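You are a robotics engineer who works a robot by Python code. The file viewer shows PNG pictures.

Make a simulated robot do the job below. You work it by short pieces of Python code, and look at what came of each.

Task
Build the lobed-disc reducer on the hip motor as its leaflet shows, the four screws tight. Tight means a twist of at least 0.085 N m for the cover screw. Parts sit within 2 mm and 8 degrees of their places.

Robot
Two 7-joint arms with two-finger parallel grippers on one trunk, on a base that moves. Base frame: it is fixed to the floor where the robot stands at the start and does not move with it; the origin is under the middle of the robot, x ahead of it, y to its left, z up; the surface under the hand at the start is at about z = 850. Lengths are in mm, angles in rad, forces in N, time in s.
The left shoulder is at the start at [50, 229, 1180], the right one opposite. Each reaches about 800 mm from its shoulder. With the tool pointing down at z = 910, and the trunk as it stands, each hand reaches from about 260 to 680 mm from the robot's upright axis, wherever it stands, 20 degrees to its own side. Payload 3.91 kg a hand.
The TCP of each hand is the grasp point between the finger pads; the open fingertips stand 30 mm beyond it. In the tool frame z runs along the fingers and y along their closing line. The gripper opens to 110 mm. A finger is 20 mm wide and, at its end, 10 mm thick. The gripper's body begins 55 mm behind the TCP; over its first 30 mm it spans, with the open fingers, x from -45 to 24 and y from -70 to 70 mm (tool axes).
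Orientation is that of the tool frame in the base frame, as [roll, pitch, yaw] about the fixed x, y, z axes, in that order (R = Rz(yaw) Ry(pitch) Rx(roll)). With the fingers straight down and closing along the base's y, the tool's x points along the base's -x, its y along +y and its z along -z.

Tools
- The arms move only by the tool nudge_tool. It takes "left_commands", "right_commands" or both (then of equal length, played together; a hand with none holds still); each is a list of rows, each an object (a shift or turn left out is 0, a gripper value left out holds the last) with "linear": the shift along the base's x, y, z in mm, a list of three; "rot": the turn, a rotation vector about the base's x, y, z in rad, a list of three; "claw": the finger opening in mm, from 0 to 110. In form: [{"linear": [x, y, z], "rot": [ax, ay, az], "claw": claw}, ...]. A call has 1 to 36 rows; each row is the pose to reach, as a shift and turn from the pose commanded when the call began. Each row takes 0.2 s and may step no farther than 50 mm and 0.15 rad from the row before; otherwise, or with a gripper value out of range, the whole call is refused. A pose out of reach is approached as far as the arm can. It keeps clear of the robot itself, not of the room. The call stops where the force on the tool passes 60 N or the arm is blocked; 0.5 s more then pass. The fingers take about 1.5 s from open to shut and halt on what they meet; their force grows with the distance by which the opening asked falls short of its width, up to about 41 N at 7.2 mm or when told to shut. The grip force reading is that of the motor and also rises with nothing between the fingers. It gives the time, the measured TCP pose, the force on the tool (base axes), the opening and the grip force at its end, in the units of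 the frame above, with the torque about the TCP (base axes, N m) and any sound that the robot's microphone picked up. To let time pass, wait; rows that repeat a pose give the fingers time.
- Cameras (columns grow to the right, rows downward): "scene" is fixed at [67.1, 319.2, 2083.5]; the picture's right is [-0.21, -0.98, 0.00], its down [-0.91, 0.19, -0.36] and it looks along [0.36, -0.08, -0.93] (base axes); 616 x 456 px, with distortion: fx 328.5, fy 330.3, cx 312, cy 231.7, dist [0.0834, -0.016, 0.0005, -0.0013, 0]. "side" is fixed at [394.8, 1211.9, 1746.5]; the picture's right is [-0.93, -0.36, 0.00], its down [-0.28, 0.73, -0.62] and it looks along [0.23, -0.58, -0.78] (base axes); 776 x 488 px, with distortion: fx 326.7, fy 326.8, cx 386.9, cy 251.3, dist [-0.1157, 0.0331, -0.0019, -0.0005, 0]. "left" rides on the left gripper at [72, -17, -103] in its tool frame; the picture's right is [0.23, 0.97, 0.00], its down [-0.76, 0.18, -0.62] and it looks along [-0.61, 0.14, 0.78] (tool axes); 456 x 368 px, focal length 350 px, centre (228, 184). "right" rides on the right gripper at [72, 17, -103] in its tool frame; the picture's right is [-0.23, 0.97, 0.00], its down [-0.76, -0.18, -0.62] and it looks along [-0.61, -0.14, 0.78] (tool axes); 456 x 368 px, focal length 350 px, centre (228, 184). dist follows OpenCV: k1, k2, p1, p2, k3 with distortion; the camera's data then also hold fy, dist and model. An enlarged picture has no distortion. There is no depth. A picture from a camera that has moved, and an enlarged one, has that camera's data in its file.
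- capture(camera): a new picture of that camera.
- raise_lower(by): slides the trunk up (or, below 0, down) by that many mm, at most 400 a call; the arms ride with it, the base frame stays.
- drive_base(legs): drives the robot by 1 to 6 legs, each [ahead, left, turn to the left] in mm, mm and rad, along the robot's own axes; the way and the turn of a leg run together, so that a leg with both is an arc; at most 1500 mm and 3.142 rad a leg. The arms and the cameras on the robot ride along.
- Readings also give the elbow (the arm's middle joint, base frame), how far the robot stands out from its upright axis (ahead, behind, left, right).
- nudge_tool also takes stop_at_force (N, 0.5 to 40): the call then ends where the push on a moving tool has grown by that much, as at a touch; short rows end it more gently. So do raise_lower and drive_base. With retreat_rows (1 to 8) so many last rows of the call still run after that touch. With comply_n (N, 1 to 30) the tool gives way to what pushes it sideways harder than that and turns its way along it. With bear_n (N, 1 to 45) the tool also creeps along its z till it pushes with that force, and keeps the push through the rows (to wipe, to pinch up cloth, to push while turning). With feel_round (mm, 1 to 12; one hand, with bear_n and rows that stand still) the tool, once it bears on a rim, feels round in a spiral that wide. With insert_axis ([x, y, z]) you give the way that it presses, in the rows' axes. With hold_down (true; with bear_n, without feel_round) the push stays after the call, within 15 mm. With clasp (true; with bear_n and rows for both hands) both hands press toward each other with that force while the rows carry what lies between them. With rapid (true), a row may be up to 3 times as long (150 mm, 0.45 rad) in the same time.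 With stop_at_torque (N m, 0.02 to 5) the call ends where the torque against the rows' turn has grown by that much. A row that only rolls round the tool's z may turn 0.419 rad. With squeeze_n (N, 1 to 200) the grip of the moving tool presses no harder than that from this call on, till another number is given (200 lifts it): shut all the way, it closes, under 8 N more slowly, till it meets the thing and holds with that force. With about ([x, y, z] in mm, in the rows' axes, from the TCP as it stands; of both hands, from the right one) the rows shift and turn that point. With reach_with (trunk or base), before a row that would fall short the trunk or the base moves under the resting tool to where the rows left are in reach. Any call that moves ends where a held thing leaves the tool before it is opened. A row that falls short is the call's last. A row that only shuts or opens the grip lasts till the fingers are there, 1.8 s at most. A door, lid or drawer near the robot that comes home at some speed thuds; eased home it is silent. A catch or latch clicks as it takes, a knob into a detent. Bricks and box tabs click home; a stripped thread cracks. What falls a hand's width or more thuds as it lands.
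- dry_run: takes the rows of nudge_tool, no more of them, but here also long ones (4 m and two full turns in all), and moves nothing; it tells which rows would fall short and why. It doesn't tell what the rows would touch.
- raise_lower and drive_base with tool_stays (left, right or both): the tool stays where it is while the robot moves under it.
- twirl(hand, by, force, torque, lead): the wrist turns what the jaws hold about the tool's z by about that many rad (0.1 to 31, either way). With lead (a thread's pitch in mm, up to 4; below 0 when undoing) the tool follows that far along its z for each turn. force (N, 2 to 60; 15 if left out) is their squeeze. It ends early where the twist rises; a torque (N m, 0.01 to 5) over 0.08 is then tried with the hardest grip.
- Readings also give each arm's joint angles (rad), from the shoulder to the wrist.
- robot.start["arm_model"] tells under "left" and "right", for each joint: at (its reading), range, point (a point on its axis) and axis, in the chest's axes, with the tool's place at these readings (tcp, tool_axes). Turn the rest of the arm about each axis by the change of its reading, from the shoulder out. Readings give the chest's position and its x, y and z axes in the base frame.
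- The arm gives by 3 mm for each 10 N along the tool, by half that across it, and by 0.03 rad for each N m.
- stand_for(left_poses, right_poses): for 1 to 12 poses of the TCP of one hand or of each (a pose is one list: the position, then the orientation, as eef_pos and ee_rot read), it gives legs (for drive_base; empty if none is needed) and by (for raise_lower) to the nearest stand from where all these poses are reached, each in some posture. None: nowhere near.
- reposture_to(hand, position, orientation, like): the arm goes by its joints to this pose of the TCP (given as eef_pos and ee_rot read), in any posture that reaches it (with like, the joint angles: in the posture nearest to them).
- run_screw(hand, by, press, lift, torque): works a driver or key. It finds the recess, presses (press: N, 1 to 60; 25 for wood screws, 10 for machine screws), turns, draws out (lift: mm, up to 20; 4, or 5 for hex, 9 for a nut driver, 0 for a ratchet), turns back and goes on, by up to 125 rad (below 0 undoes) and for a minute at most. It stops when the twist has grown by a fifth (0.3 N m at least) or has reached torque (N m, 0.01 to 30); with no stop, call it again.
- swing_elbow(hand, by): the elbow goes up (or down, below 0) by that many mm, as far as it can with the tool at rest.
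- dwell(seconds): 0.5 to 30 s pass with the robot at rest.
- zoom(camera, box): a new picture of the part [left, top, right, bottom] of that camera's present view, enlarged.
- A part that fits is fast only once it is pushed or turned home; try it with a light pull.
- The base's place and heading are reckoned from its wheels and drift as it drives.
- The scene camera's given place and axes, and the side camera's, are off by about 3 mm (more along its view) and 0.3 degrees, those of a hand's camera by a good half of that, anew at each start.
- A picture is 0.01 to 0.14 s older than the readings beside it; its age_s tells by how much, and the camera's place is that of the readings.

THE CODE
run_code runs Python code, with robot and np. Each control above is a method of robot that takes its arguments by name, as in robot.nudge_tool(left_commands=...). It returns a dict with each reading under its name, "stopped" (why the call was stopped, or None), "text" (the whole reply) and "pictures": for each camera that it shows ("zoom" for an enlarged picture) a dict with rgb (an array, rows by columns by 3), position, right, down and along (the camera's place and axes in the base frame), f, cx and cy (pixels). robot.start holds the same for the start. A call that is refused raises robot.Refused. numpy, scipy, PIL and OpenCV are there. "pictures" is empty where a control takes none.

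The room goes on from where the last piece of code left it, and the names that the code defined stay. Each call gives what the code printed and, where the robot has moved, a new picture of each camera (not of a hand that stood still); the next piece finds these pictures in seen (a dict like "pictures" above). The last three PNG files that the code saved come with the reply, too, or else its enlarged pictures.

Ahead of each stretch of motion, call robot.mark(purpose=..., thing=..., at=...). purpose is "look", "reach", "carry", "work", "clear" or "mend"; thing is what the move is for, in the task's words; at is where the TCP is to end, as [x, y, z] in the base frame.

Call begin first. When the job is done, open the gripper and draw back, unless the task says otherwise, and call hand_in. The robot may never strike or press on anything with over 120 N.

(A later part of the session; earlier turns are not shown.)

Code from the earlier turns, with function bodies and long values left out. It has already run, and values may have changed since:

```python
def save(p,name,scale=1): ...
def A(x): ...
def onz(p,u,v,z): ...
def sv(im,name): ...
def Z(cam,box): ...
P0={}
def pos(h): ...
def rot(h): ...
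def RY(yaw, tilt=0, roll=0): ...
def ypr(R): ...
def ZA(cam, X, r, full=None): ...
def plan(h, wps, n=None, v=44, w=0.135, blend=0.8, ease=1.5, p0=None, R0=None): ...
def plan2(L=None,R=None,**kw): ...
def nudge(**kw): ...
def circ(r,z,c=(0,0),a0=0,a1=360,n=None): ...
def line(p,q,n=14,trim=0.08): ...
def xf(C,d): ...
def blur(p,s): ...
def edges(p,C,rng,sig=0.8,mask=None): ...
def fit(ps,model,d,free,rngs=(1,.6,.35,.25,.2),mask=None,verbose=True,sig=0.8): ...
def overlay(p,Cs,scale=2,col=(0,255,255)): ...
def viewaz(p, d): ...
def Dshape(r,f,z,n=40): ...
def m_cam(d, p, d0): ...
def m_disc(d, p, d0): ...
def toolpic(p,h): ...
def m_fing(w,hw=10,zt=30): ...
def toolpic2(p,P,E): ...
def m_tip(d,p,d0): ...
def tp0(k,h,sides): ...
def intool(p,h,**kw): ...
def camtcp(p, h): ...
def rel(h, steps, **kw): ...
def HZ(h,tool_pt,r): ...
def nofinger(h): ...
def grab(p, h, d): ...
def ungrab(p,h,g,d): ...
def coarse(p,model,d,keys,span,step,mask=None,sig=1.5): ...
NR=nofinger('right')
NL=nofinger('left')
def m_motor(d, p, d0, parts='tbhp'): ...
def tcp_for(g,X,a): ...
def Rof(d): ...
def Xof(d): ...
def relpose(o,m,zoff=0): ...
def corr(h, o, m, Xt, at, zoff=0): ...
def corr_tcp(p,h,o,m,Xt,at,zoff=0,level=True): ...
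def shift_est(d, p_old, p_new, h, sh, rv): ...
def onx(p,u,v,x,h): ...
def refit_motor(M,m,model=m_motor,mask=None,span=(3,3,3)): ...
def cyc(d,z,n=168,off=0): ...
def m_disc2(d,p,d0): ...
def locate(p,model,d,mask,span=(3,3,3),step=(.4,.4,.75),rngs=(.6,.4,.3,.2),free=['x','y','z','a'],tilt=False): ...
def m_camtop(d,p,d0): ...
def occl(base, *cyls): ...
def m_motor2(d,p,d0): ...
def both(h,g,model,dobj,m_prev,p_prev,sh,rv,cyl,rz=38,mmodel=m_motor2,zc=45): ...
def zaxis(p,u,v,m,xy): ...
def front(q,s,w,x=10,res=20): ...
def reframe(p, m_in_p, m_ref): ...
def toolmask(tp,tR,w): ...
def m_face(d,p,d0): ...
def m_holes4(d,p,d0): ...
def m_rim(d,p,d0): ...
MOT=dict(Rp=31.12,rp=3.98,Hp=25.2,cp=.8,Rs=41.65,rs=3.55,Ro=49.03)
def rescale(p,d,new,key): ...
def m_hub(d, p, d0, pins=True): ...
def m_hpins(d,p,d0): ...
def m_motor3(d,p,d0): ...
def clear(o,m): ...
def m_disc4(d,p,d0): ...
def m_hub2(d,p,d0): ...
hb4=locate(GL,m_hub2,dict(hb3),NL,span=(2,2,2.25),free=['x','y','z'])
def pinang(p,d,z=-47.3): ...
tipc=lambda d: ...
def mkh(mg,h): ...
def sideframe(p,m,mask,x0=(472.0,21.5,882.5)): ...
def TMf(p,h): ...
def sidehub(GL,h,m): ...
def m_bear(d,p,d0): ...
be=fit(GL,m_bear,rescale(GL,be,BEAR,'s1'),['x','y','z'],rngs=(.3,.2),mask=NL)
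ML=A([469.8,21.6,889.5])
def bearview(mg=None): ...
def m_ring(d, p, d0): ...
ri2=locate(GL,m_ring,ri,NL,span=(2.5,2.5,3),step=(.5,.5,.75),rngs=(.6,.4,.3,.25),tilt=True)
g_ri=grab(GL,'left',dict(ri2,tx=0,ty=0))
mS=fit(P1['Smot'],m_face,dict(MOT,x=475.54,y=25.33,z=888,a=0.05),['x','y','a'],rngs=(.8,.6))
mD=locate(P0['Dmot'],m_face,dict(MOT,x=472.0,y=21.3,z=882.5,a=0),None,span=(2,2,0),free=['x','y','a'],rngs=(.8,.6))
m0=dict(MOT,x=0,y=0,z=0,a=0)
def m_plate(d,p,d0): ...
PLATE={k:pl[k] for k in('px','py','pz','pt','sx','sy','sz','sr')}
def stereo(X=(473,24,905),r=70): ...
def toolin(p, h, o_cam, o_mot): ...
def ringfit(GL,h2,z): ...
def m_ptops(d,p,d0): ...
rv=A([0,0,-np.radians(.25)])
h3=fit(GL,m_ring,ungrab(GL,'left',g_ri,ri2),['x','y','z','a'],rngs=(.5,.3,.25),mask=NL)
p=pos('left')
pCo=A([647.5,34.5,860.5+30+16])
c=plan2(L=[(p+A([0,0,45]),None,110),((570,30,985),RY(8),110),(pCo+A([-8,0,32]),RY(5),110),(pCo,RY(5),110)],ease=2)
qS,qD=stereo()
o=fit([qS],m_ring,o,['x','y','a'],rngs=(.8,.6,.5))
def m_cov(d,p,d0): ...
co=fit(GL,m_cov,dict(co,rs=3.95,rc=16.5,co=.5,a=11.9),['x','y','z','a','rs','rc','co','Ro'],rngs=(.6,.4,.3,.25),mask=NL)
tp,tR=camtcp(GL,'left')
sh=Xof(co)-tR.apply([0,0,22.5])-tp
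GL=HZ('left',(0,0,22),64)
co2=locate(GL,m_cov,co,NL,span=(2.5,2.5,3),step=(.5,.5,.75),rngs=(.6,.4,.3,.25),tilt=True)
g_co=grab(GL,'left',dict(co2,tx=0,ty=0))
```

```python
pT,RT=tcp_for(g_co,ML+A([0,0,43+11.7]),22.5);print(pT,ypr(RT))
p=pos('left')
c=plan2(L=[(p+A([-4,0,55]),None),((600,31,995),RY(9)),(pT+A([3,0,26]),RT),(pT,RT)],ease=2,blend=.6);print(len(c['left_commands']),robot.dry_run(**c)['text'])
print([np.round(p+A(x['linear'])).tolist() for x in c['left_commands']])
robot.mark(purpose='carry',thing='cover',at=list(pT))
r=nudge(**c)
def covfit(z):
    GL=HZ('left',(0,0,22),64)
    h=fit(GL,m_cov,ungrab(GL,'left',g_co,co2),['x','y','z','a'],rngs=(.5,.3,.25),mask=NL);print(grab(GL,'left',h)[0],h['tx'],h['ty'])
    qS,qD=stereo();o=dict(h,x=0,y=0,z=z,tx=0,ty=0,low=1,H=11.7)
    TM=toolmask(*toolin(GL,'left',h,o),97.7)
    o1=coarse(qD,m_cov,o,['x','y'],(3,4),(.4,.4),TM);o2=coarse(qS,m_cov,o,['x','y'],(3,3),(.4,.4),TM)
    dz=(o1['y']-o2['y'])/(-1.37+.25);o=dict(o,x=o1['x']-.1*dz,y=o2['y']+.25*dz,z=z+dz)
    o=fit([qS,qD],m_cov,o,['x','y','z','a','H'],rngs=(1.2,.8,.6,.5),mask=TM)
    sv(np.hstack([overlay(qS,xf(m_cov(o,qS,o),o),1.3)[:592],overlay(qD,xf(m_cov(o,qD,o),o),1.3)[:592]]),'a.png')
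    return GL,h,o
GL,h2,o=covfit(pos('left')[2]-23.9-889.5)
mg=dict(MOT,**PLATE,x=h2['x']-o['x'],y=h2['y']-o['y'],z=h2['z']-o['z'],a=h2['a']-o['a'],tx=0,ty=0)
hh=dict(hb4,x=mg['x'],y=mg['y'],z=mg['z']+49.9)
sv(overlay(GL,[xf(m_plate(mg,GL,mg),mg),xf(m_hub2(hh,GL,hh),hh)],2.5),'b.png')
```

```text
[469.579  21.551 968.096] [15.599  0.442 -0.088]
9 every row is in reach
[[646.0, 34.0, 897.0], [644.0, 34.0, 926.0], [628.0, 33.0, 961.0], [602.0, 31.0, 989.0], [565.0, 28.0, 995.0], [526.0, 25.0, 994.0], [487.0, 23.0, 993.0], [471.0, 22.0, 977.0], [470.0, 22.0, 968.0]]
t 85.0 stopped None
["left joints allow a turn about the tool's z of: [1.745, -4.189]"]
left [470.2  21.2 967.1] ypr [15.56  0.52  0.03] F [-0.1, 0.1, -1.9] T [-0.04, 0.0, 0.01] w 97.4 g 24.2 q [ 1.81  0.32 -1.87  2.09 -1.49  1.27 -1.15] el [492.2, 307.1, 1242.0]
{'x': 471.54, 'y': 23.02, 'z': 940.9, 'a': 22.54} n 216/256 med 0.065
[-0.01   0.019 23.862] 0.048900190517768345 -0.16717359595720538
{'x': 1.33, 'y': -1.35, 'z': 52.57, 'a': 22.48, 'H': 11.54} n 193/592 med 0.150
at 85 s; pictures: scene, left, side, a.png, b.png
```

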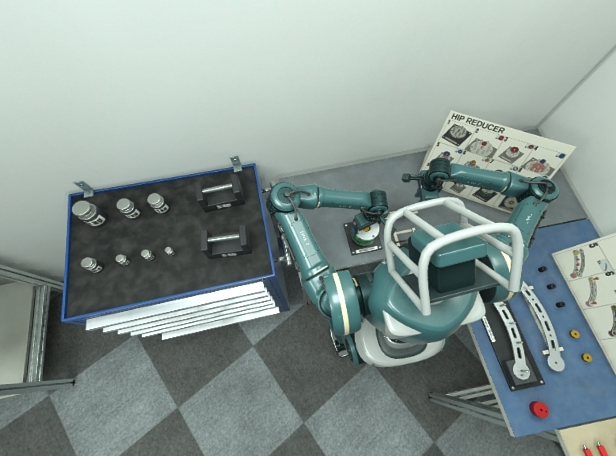

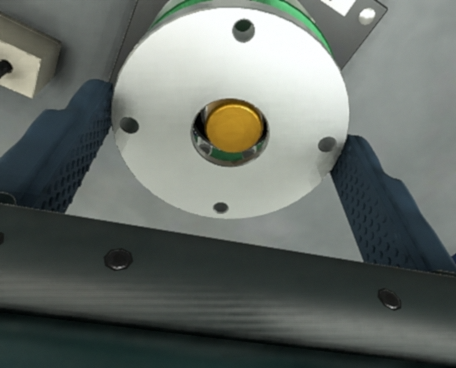

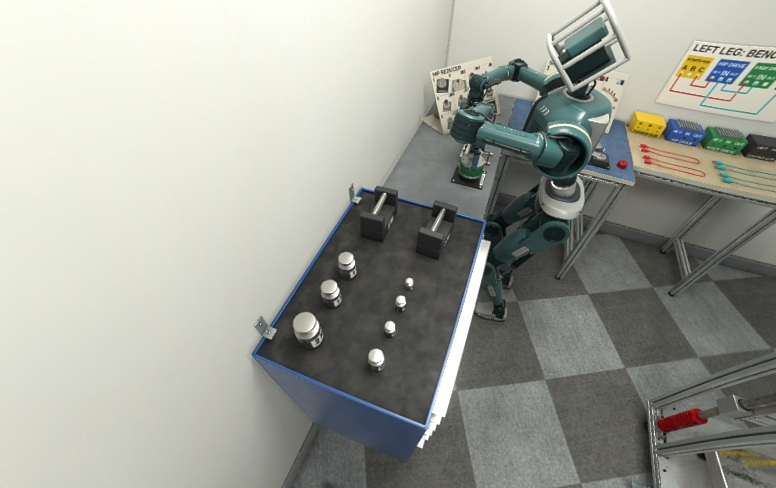

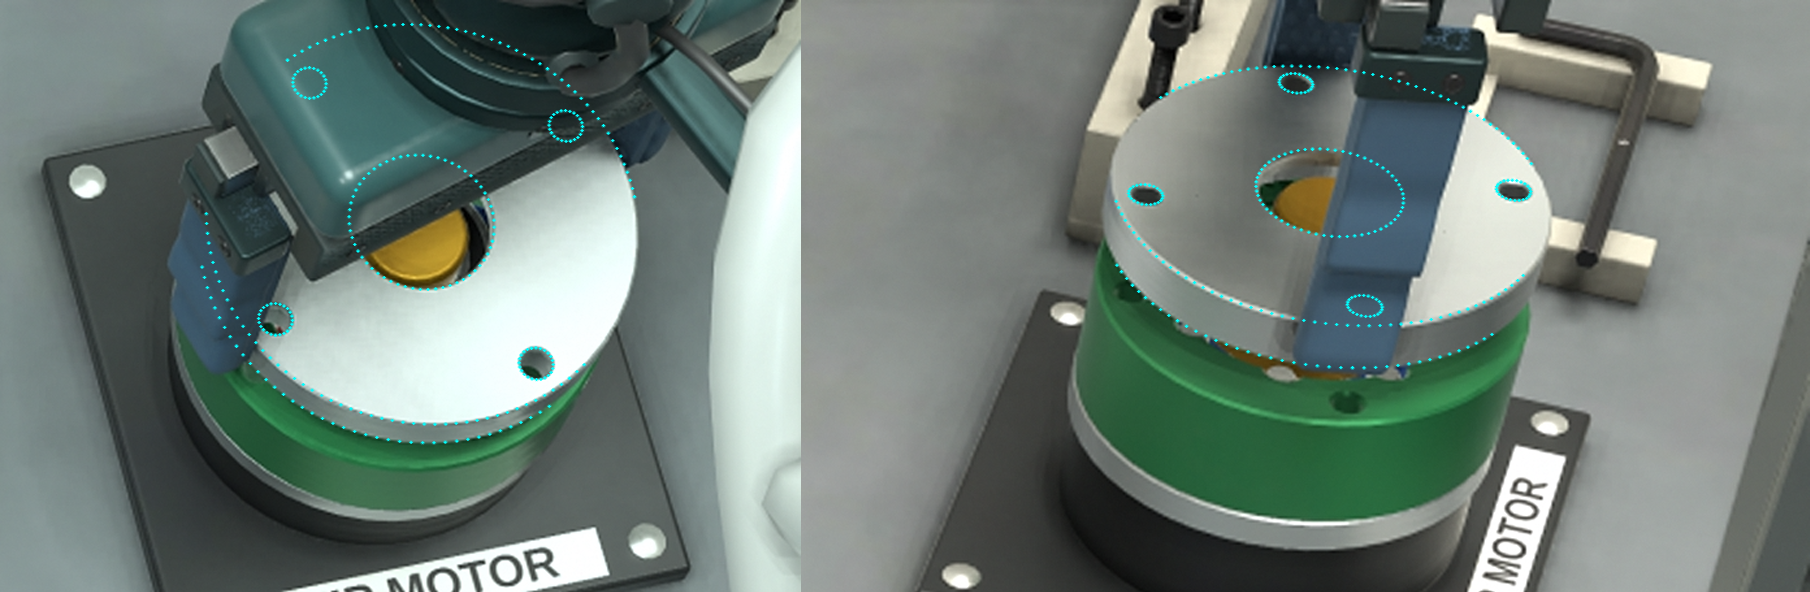

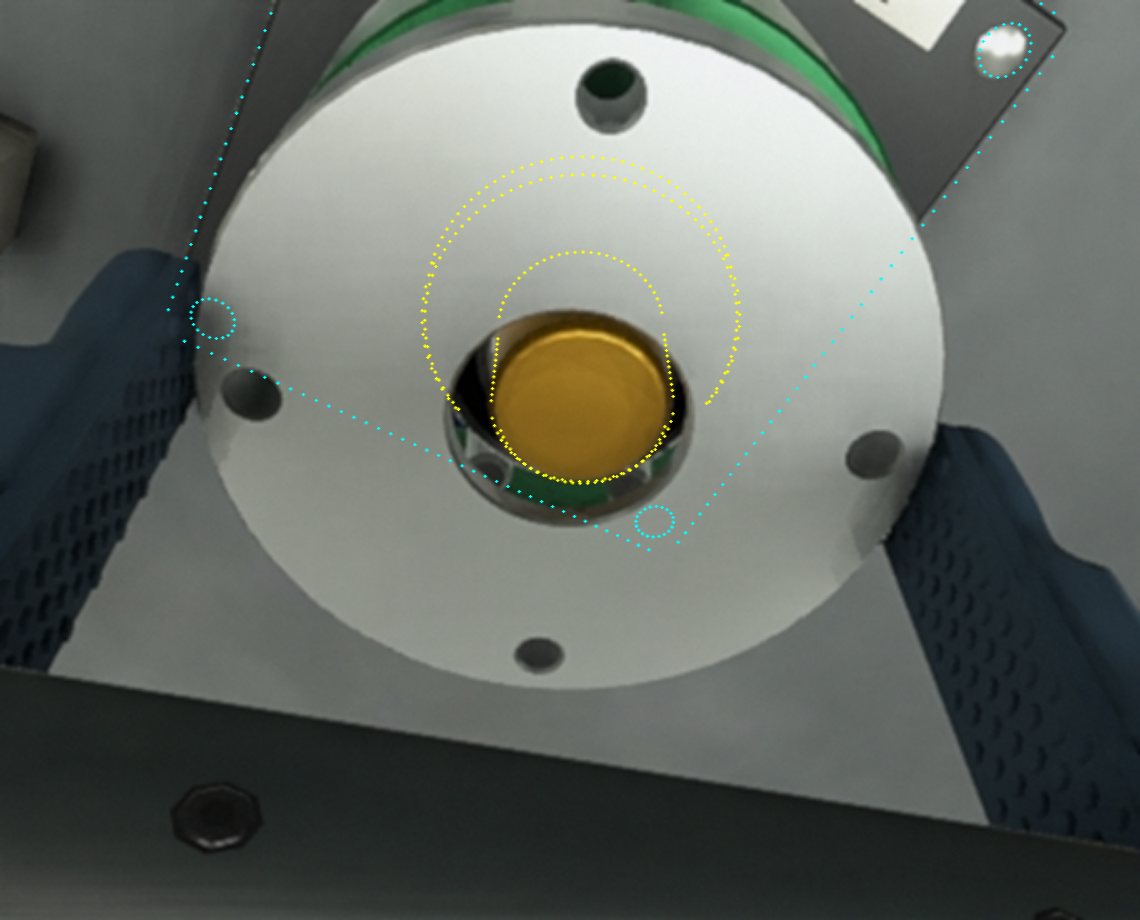

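```python
robot.mark(purpose='carry',thing='cover',at=list(pos('left')+A([-1.3,1.45,-13.3])))
r=rel('left',[((-1,1.1,-1),None)]+[((-1.3,1.45,z),None) for z in(-3,-5,-7,-9.5,-12,-14,-15.5,-17)],stop_at_force=8)
GL,h3,o=covfit(52.6-(967.1-pos('left')[2]))
```

```text
t 87.5 stopped stopped in row 9 (left hand): the force on the tool changed by as much as was asked; the commanded pose now lies on the row's line, as far along as the tool got
["left joints allow a turn about the tool's z of: [1.745, -4.189]", "stopped in row 9 (left hand): the force on the tool changed by as much as was asked; the commanded pose now lies on the row's line, as far along as the tool got"]
left [468.7  23.  955.2] ypr [15.62  0.17 -0.03] F [1.1, -0.2, -1.4] T [-0.02, -0.03, -0.02] w 97.5 g 24.8 q [ 1.78  0.32 -1.89  2.09 -1.52  1.26 -1.14] el [494.3, 304.3, 1233.4]
{'x': 468.97, 'y': 25.11, 'z': 930.19, 'a': 22.46} n 210/256 med 0.064
[ 0.006  0.011 23.776] 0.10972896135862996 0.2063501700196461
{'x': -0.56, 'y': 0.65, 'z': 40.17, 'a': 22.8, 'H': 11.6} n 207/592 med 0.077
at 88 s; pictures: scene, left, side, a.png
```

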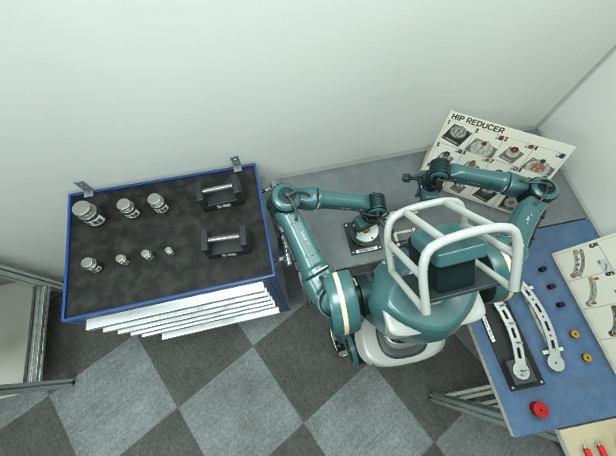

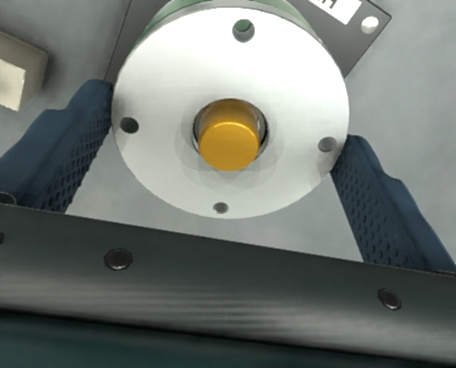

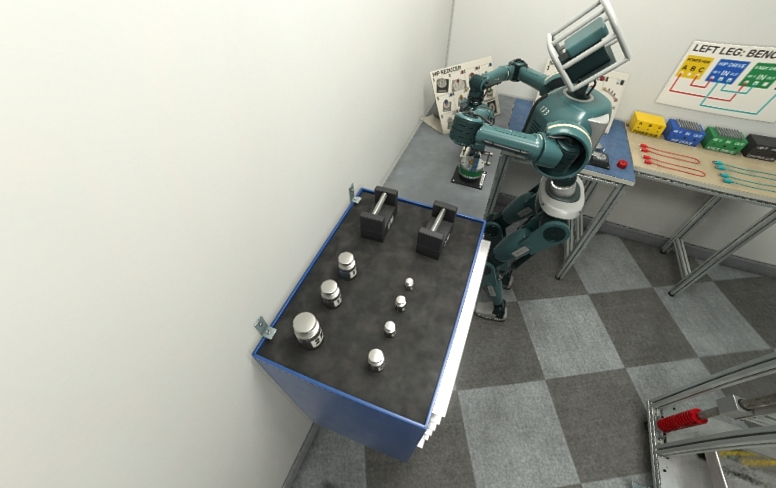

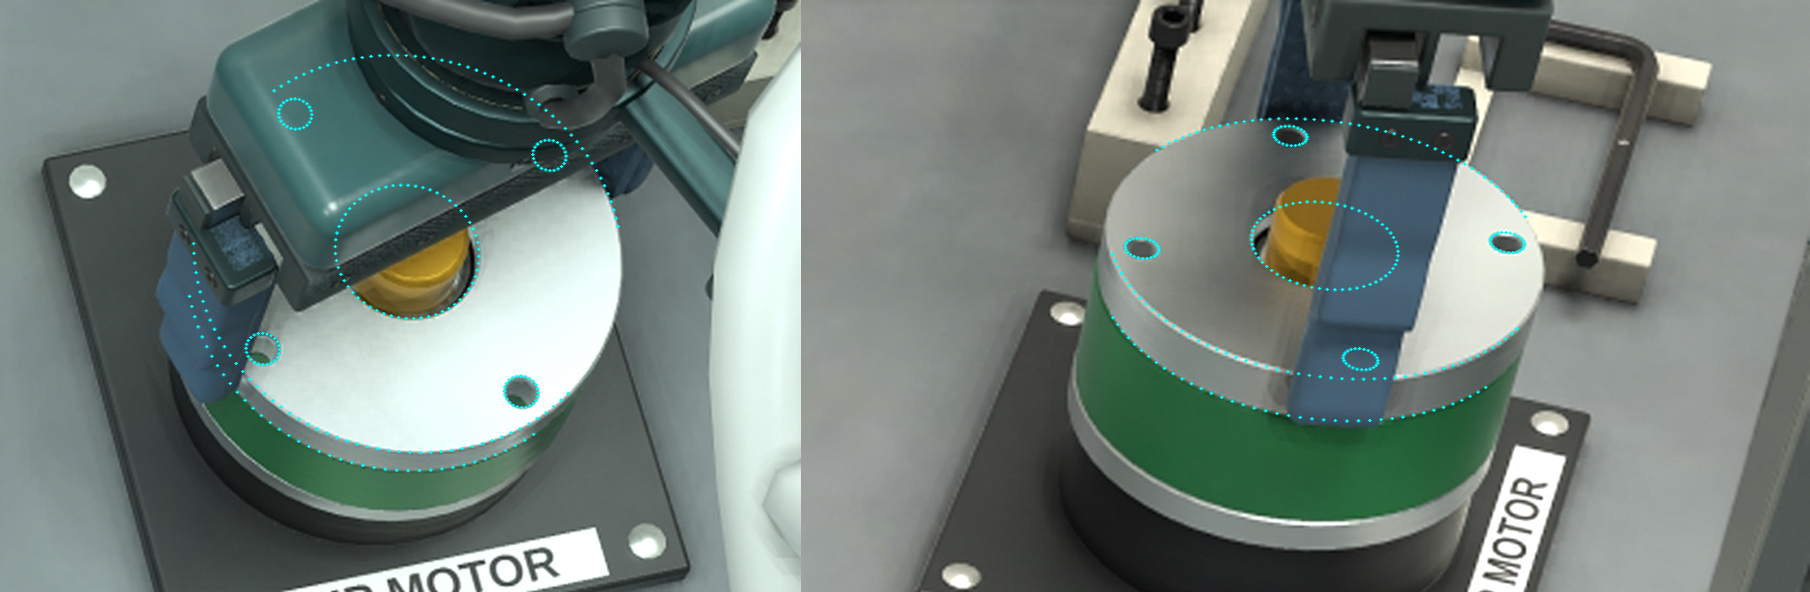

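```python
robot.mark(purpose='carry',thing='cover',at=list(pos('left')+A([.5,-.6,0])))
r=rel('left',[((.5,-.6,0),(0,0,-.003)),((.5,-.6,-.3),(0,0,-.003))])
GL,h3,o=covfit(40)
```

```text
t 88.0 stopped None
["left joints allow a turn about the tool's z of: [1.745, -4.189]"]
left [468.7  22.9 955.2] ypr [15.62  0.17 -0.03] F [0.4, 0.1, -2.5] T [-0.02, -0.01, 0.01] w 97.5 g 24.6 q [ 1.78  0.32 -1.89  2.09 -1.52  1.26 -1.14] el [494.3, 304.3, 1233.4]
{'x': 468.97, 'y': 25.01, 'z': 930.28, 'a': 22.44} n 211/256 med 0.068
[-0.006  0.019 23.781] 0.11171978186623754 0.2148153857983148
{'x': -0.57, 'y': 0.58, 'z': 40.22, 'a': 22.86, 'H': 11.56} n 207/592 med 0.090
at 88 s; pictures: scene, side, a.png
```

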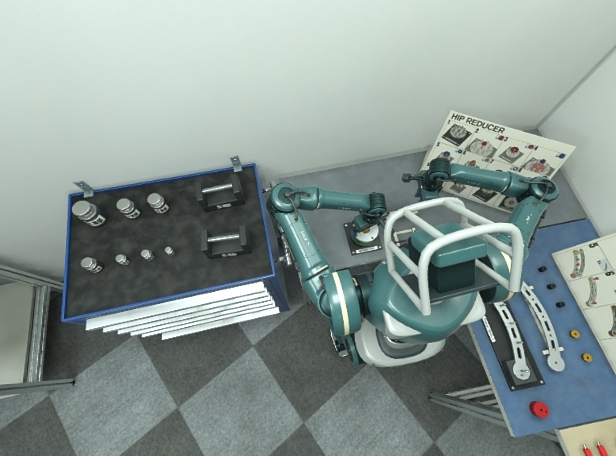

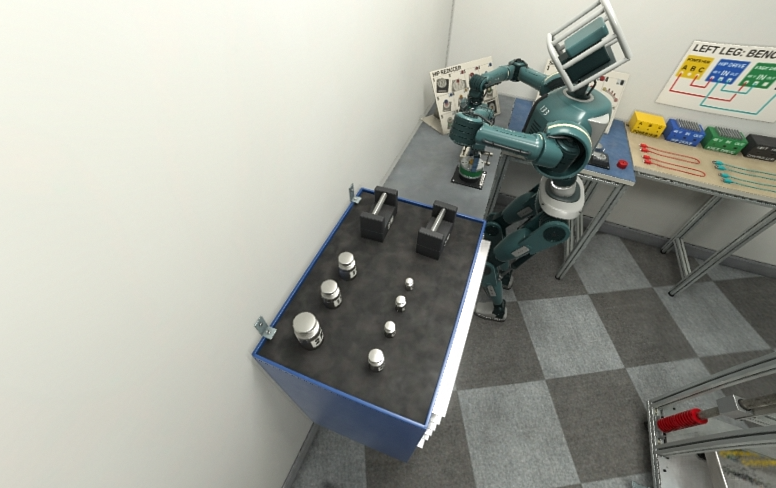

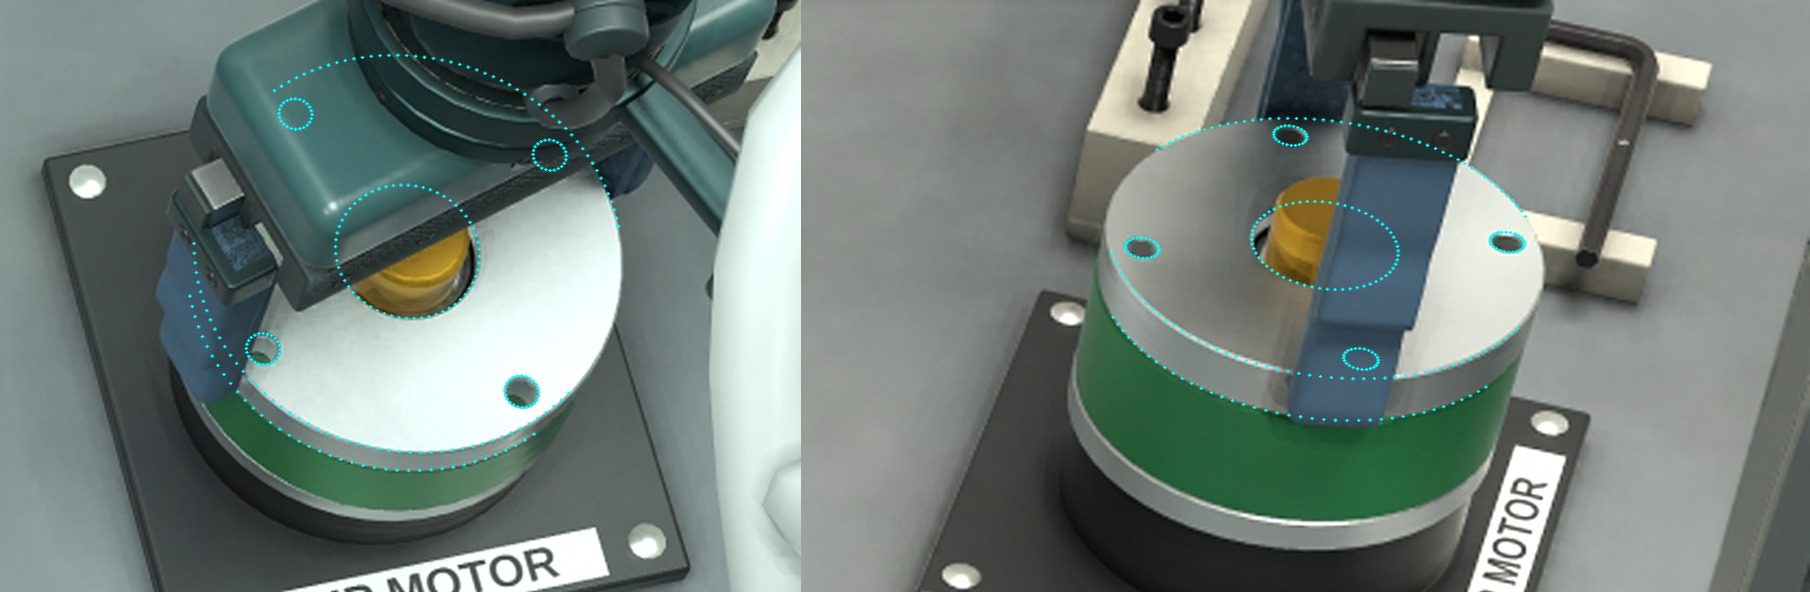

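```python
r=rel('left',[((.5,-.5,-.2),None),((.55,-.55,-.8),None)])
GL,h3,o=covfit(40)
```

```text
t 88.9 stopped None
["left joints allow a turn about the tool's z of: [1.745, -4.189]"]
left [468.9  21.1 954.2] ypr [15.62  0.29 -0.15] F [0.6, 0.3, -2.2] T [0.03, 0.02, -0.03] w 97.5 g 24.5 q [ 1.78  0.32 -1.89  2.09 -1.52  1.26 -1.14] el [494.3, 304.3, 1233.4]
{'x': 469.76, 'y': 23.58, 'z': 928.7, 'a': 22.48} n 208/256 med 0.071
[ 0.012  0.016 23.761] -0.005516879769965229 0.0667855900955945
{'x': -0.03, 'y': 0.01, 'z': 40.17, 'a': 22.72, 'H': 11.57} n 201/592 med 0.081
at 89 s; pictures: scene, side, a.png
```

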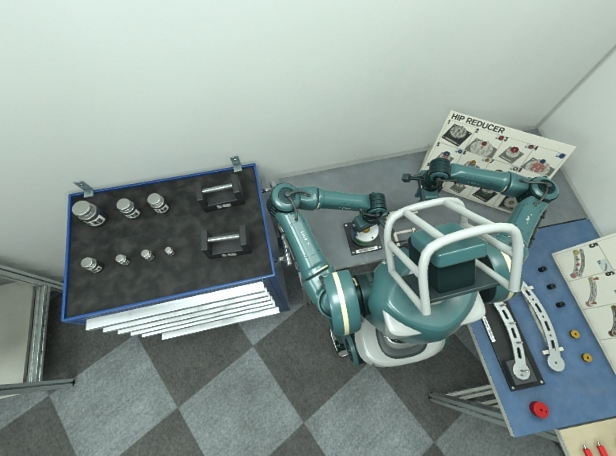

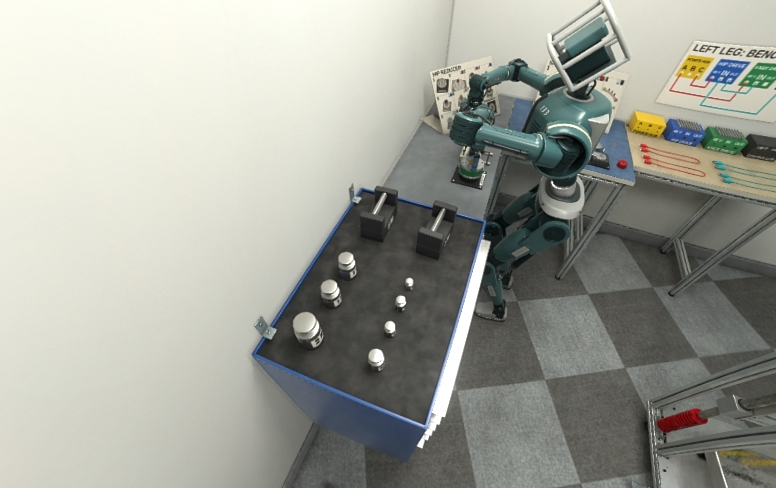

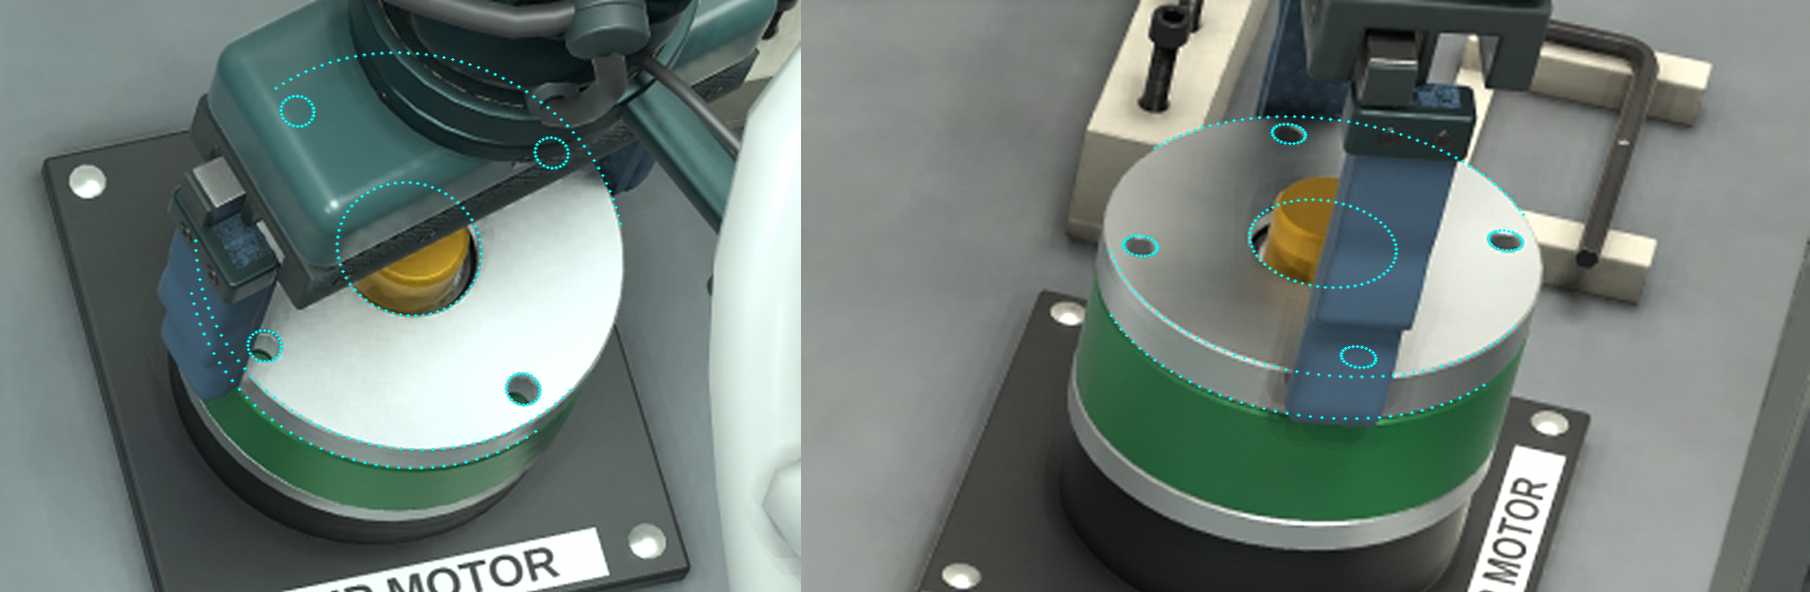

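```python
COV=dict(o)
F=robot.capture(camera='right')['pictures']['right']
G=Z('right',[150,0,260,110]);Ds=reframe(ZA('side',(527,-140,885),70),mD,m0)
save(G,'a.png',2.5);save(Ds,'b.png',2)
print(camtcp(G,'right')[0],pos('right'))
qs1=reframe(P0['Sscr'],mS,m0);qd1=reframe(P0['Dscr'],mD,m0)
save(qs1,'c.png',2)
```

```text
[ 535.755 -197.299  976.918] [ 533.2 -200.8  975.5]
at 89 s; pictures: a.png, b.png, c.png
```

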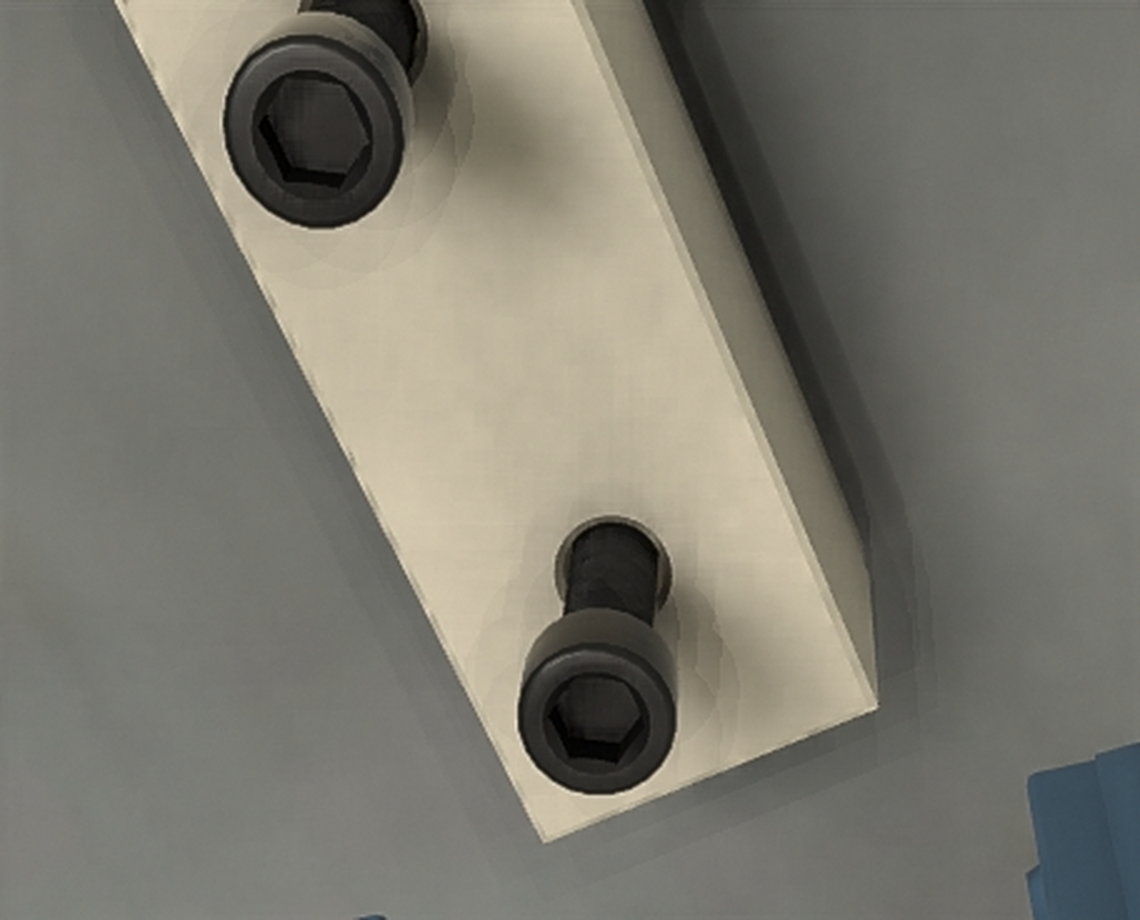

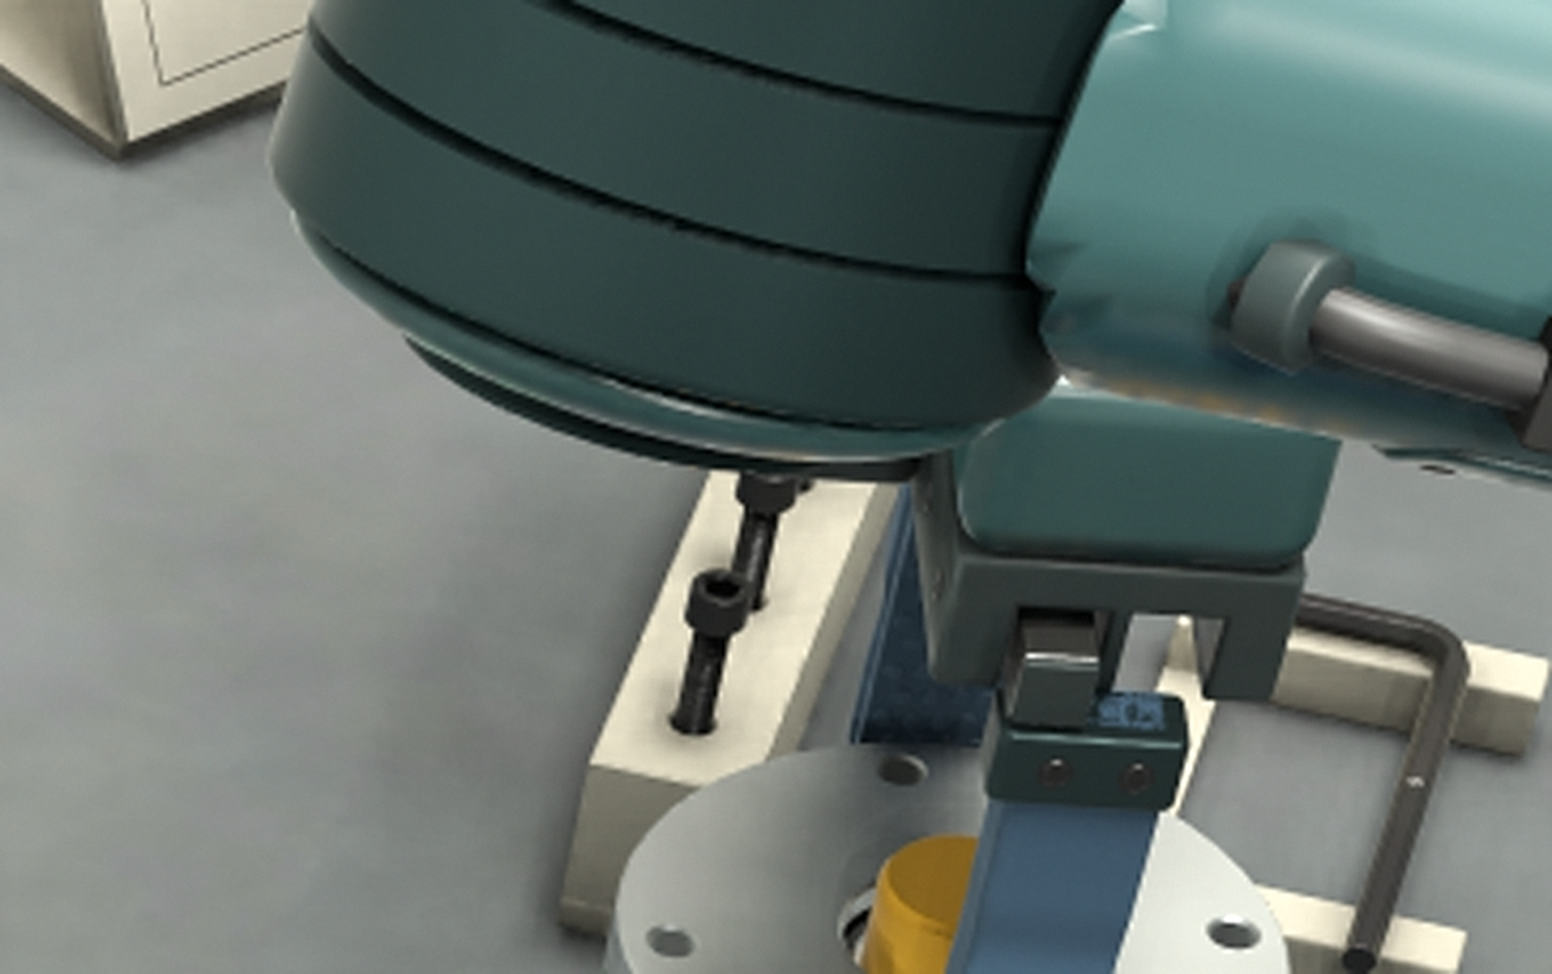

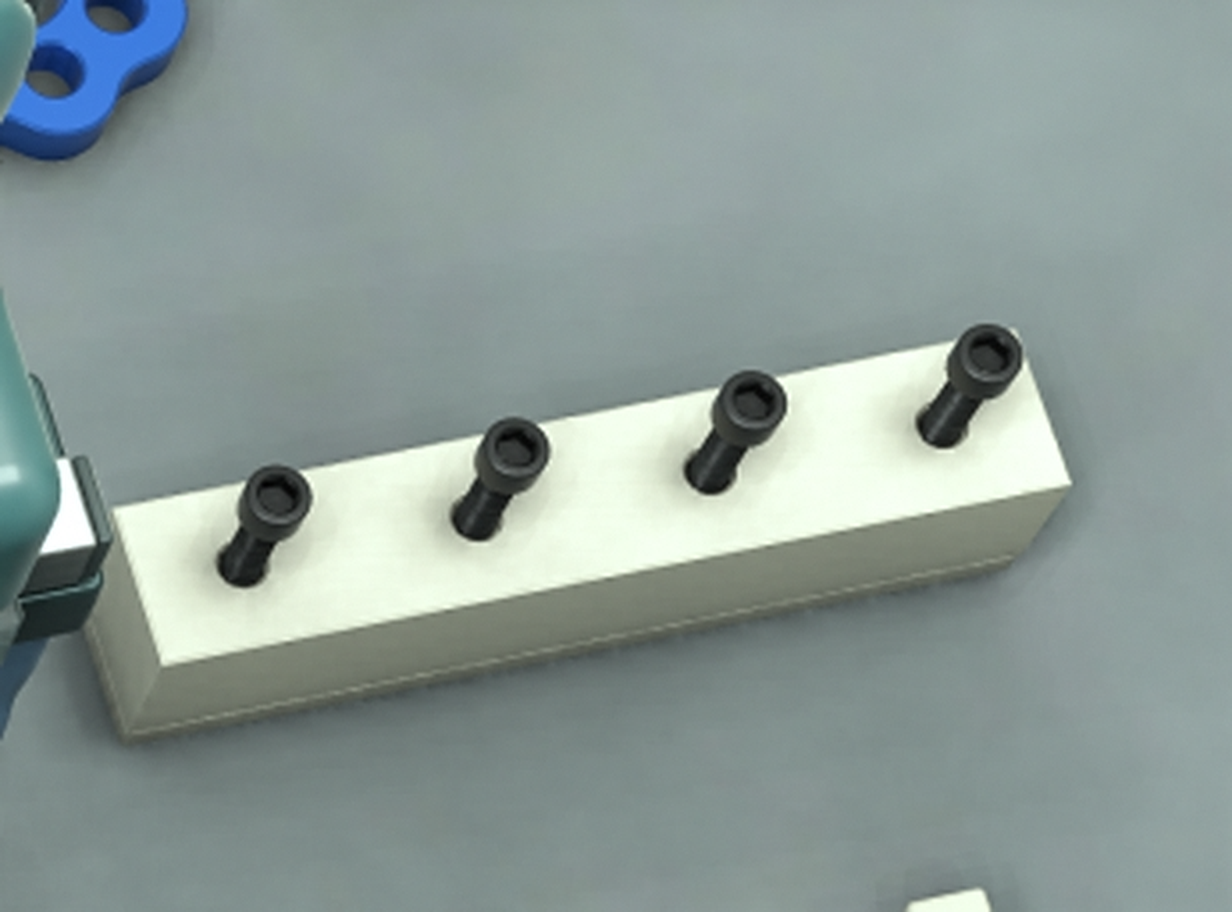

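```python
def axis_az(p,d):
    v=Rof(d).inv().apply(A(p['position'])-Xof(d));return np.degrees(np.arctan2(v[1],v[0]))
def m_scr(d,p,d0):  # origin: centre of the head's top
    az=axis_az(p,d0);R=d['R'];o=[circ(R,-d['c'],(0,0),az+95,az+265,30),circ(R,-d['hh']+.3,(0,0),az+48,az+85,8),circ(R,-d['hh']+.3,(0,0),az-85,az-48,8)]
    for s in(-90,90):
        b=np.radians(az+s);u=A([np.cos(b),np.sin(b)])
        o.append(line(tuple(R*u)+(-d['hh']+.3,),tuple(R*u)+(-d['c'],),6))
        o.append(line(tuple(d['r']*u)+(d['za'],),tuple(d['r']*u)+(d['zb'],),16,0))
    if d.get('tip'): o.append(circ(d['r']-d.get('ct',0),-d['L'],(0,0),az-70,az+70,14))
    return np.vstack(o)
SC=[]
for k,(u,v) in enumerate(((279,494),(515,448),(753,401),(989,354))):
    X=onz(qs1,u/2,v/2,13);s=dict(x=X[0],y=X[1],z=13,a=0,tx=0,ty=0,R=5,r=2.9,c=.6,hh=6,za=-15,zb=-23)
    best=None
    for z in np.arange(9,18,.5):
        X=onz(qs1,u/2,v/2,z);dd=coarse(qd1,m_scr,dict(s,x=X[0],y=X[1],z=z),['x'],(0,),(1,))
    s=coarse(qd1,m_scr,s,['x','z'],(1.5,4),(.3,.3));X=onz(qs1,u/2,v/2,s['z']);s.update(x=X[0],y=X[1]);s=coarse(qd1,m_scr,s,['z'],(1.5,),(.2,))
    s=fit([qs1,qd1],m_scr,s,['x','y','z','R','tx','ty'],rngs=(.9,.7,.5));SC.append(s)
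sv(np.hstack([overlay(qs1,np.vstack([xf(m_scr(s,qs1,s),s) for s in SC]),1.6)[:720],overlay(qd1,np.vstack([xf(m_scr(s,qd1,s),s) for s in SC]),1.6)[:720]]),'a.png')
X=onz(G,598/2.5,718/2.5,904);s4=dict(SC[3],x=X[0],y=X[1],z=904,tx=0,ty=0,R=5,za=-18,zb=-25)
s4=fit(G,m_scr,s4,['x','y','z','r','hh'],rngs=(.7,.5,.3,.2));sv(overlay(G,xf(m_scr(s4,G,s4),s4),2),'b.png');print(grab(G,'right',s4)[0])
```

```text
{'x': 55.5, 'y': -111.4, 'z': 16.67, 'R': 4.79, 'tx': 0.89, 'ty': 0.7} n 167/180 med 0.072
{'x': 55.4, 'y': -147.34, 'z': 16.75, 'R': 4.82, 'tx': 0.47, 'ty': 0.21} n 165/180 med 0.083
{'x': 55.31, 'y': -183.35, 'z': 16.96, 'R': 4.82, 'tx': 0.27, 'ty': -0.15} n 165/180 med 0.077
{'x': 55.45, 'y': -219.52, 'z': 16.67, 'R': 4.8, 'tx': 0.37, 'ty': 0.09} n 175/180 med 0.059
{'x': 525.31, 'y': -197.14, 'z': 902.71, 'r': 3.08, 'hh': 6.76} n 89/90 med 0.018
[ -1.554 -10.388  74.2  ]
at 89 s; pictures: b.png
```

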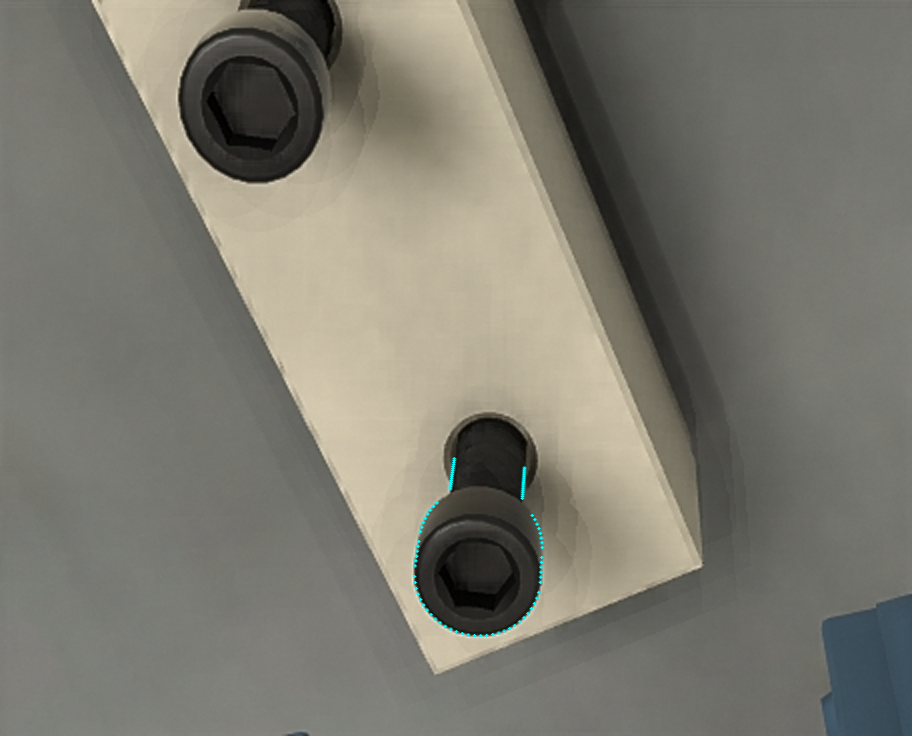

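```python
SCR=dict(R=4.88,r=3.0,c=.6,hh=6.4)
s4=fit(G,m_scr,rescale(G,s4,SCR,'R'),['x','y','z'],rngs=(.3,.2));print(grab(G,'right',s4)[0])
tp,tR=camtcp(G,'right');YS=-100
pg=Xof(s4)-RY(YS).apply([0,0,36]);shR=pg-tp;print(shR)
robot.mark(purpose='clear',thing='cover',at=[580,230,1150])
r=rel('left',[((0,0,0),None,110)])
p=pos('left')
Ll=plan('left',[(p+A([0,0,42]),None,110),((520,130,1070),RY(8),90),((570,225,1150),RY(0),80)],ease=2)
Rr=plan('right',[(pos('right')+shR,RY(YS),24)],n=len(Ll))
print(len(Ll),robot.dry_run(left_commands=Ll,right_commands=Rr)['text'])
robot.mark(purpose='reach',thing='screw',at=list(pos('right')+shR))
r=nudge(left_commands=Ll,right_commands=Rr)
def scrview(s,z,tilt=False,r=16,span=(2,2,2)):
    G=HZ('right',(0,0,z),r);s=locate(G,m_scr,s,NR,span=span,step=(.25,.25,1),rngs=(.5,.3,.2),free=['x','y','z']);return G,s
G,s4b=scrview(dict(s4,za=-14,zb=-24),42,span=(3,3,2));print(grab(G,'right',s4b)[0])
qS,qD=stereo()
COV=fit([qS,qD],m_cov,COV,['x','y','z','a'],rngs=(1,.7,.5))
sv(overlay(G,xf(m_scr(s4b,G,s4b),s4b),1.5),'b.png');sv(np.hstack([overlay(qS,xf(m_cov(COV,qS,COV),COV),1.3)[:592],overlay(qD,xf(m_cov(COV,qD,COV),COV),1.3)[:592]]),'a.png')
```

```text
{'x': 526.36, 'y': -195.39, 'z': 907.45} n 87/90 med 0.020
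[ 0.348 -9.655 69.454]
[ -9.393   1.913 -33.465]
t 89.5 stopped None
["left joints allow a turn about the tool's z of: [1.745, -4.189]"]
left [469.9  21.5 952.6] ypr [15.62  0.29 -0.15] F [1.0, -0.5, -0.5] T [-0.03, 0.01, -0.03] w 109.9 g 0.0 q [ 1.78  0.32 -1.89  2.09 -1.52  1.26 -1.14] el [494.6, 305.8, 1234.8]
10 every row is in reach
t 92.0 stopped None
["left joints allow a turn about the tool's z of: [0.873, -5.411]", "right joints allow a turn about the tool's z of: [3.142, -2.793]"]
left [ 568.3  225.8 1151.2] ypr [-0.49  0.11  0.21] F [0.7, 0.6, -0.2] T [0.0, 0.01, 0.05] w 80.0 g 0.0 q [ 2.08  0.89 -1.69  1.83 -1.19  1.76 -2.19] el [386.2, 455.2, 1278.2]
right [ 524.5 -198.1  942.7] ypr [-100.07   -0.06    0.03] F [-0.1, 0.1, 0.2] T [-0.03, -0.03, -0.01] w 24.3 g 0.1 q [ 1.32  0.94 -1.45  2.13 -1.74  1.58 -0.22] el [389.4, -468.8, 1130.8]
{'x': 524.61, 'y': -195.52, 'z': 905.69} n 89/90 med 0.018
[ 0.395 -0.198 35.231]
{'x': -0.1, 'y': -0.38, 'z': 39.95, 'a': 22.64} n 474/592 med 0.092
at 92 s; pictures: scene, right, left, side, b.png, a.png
```

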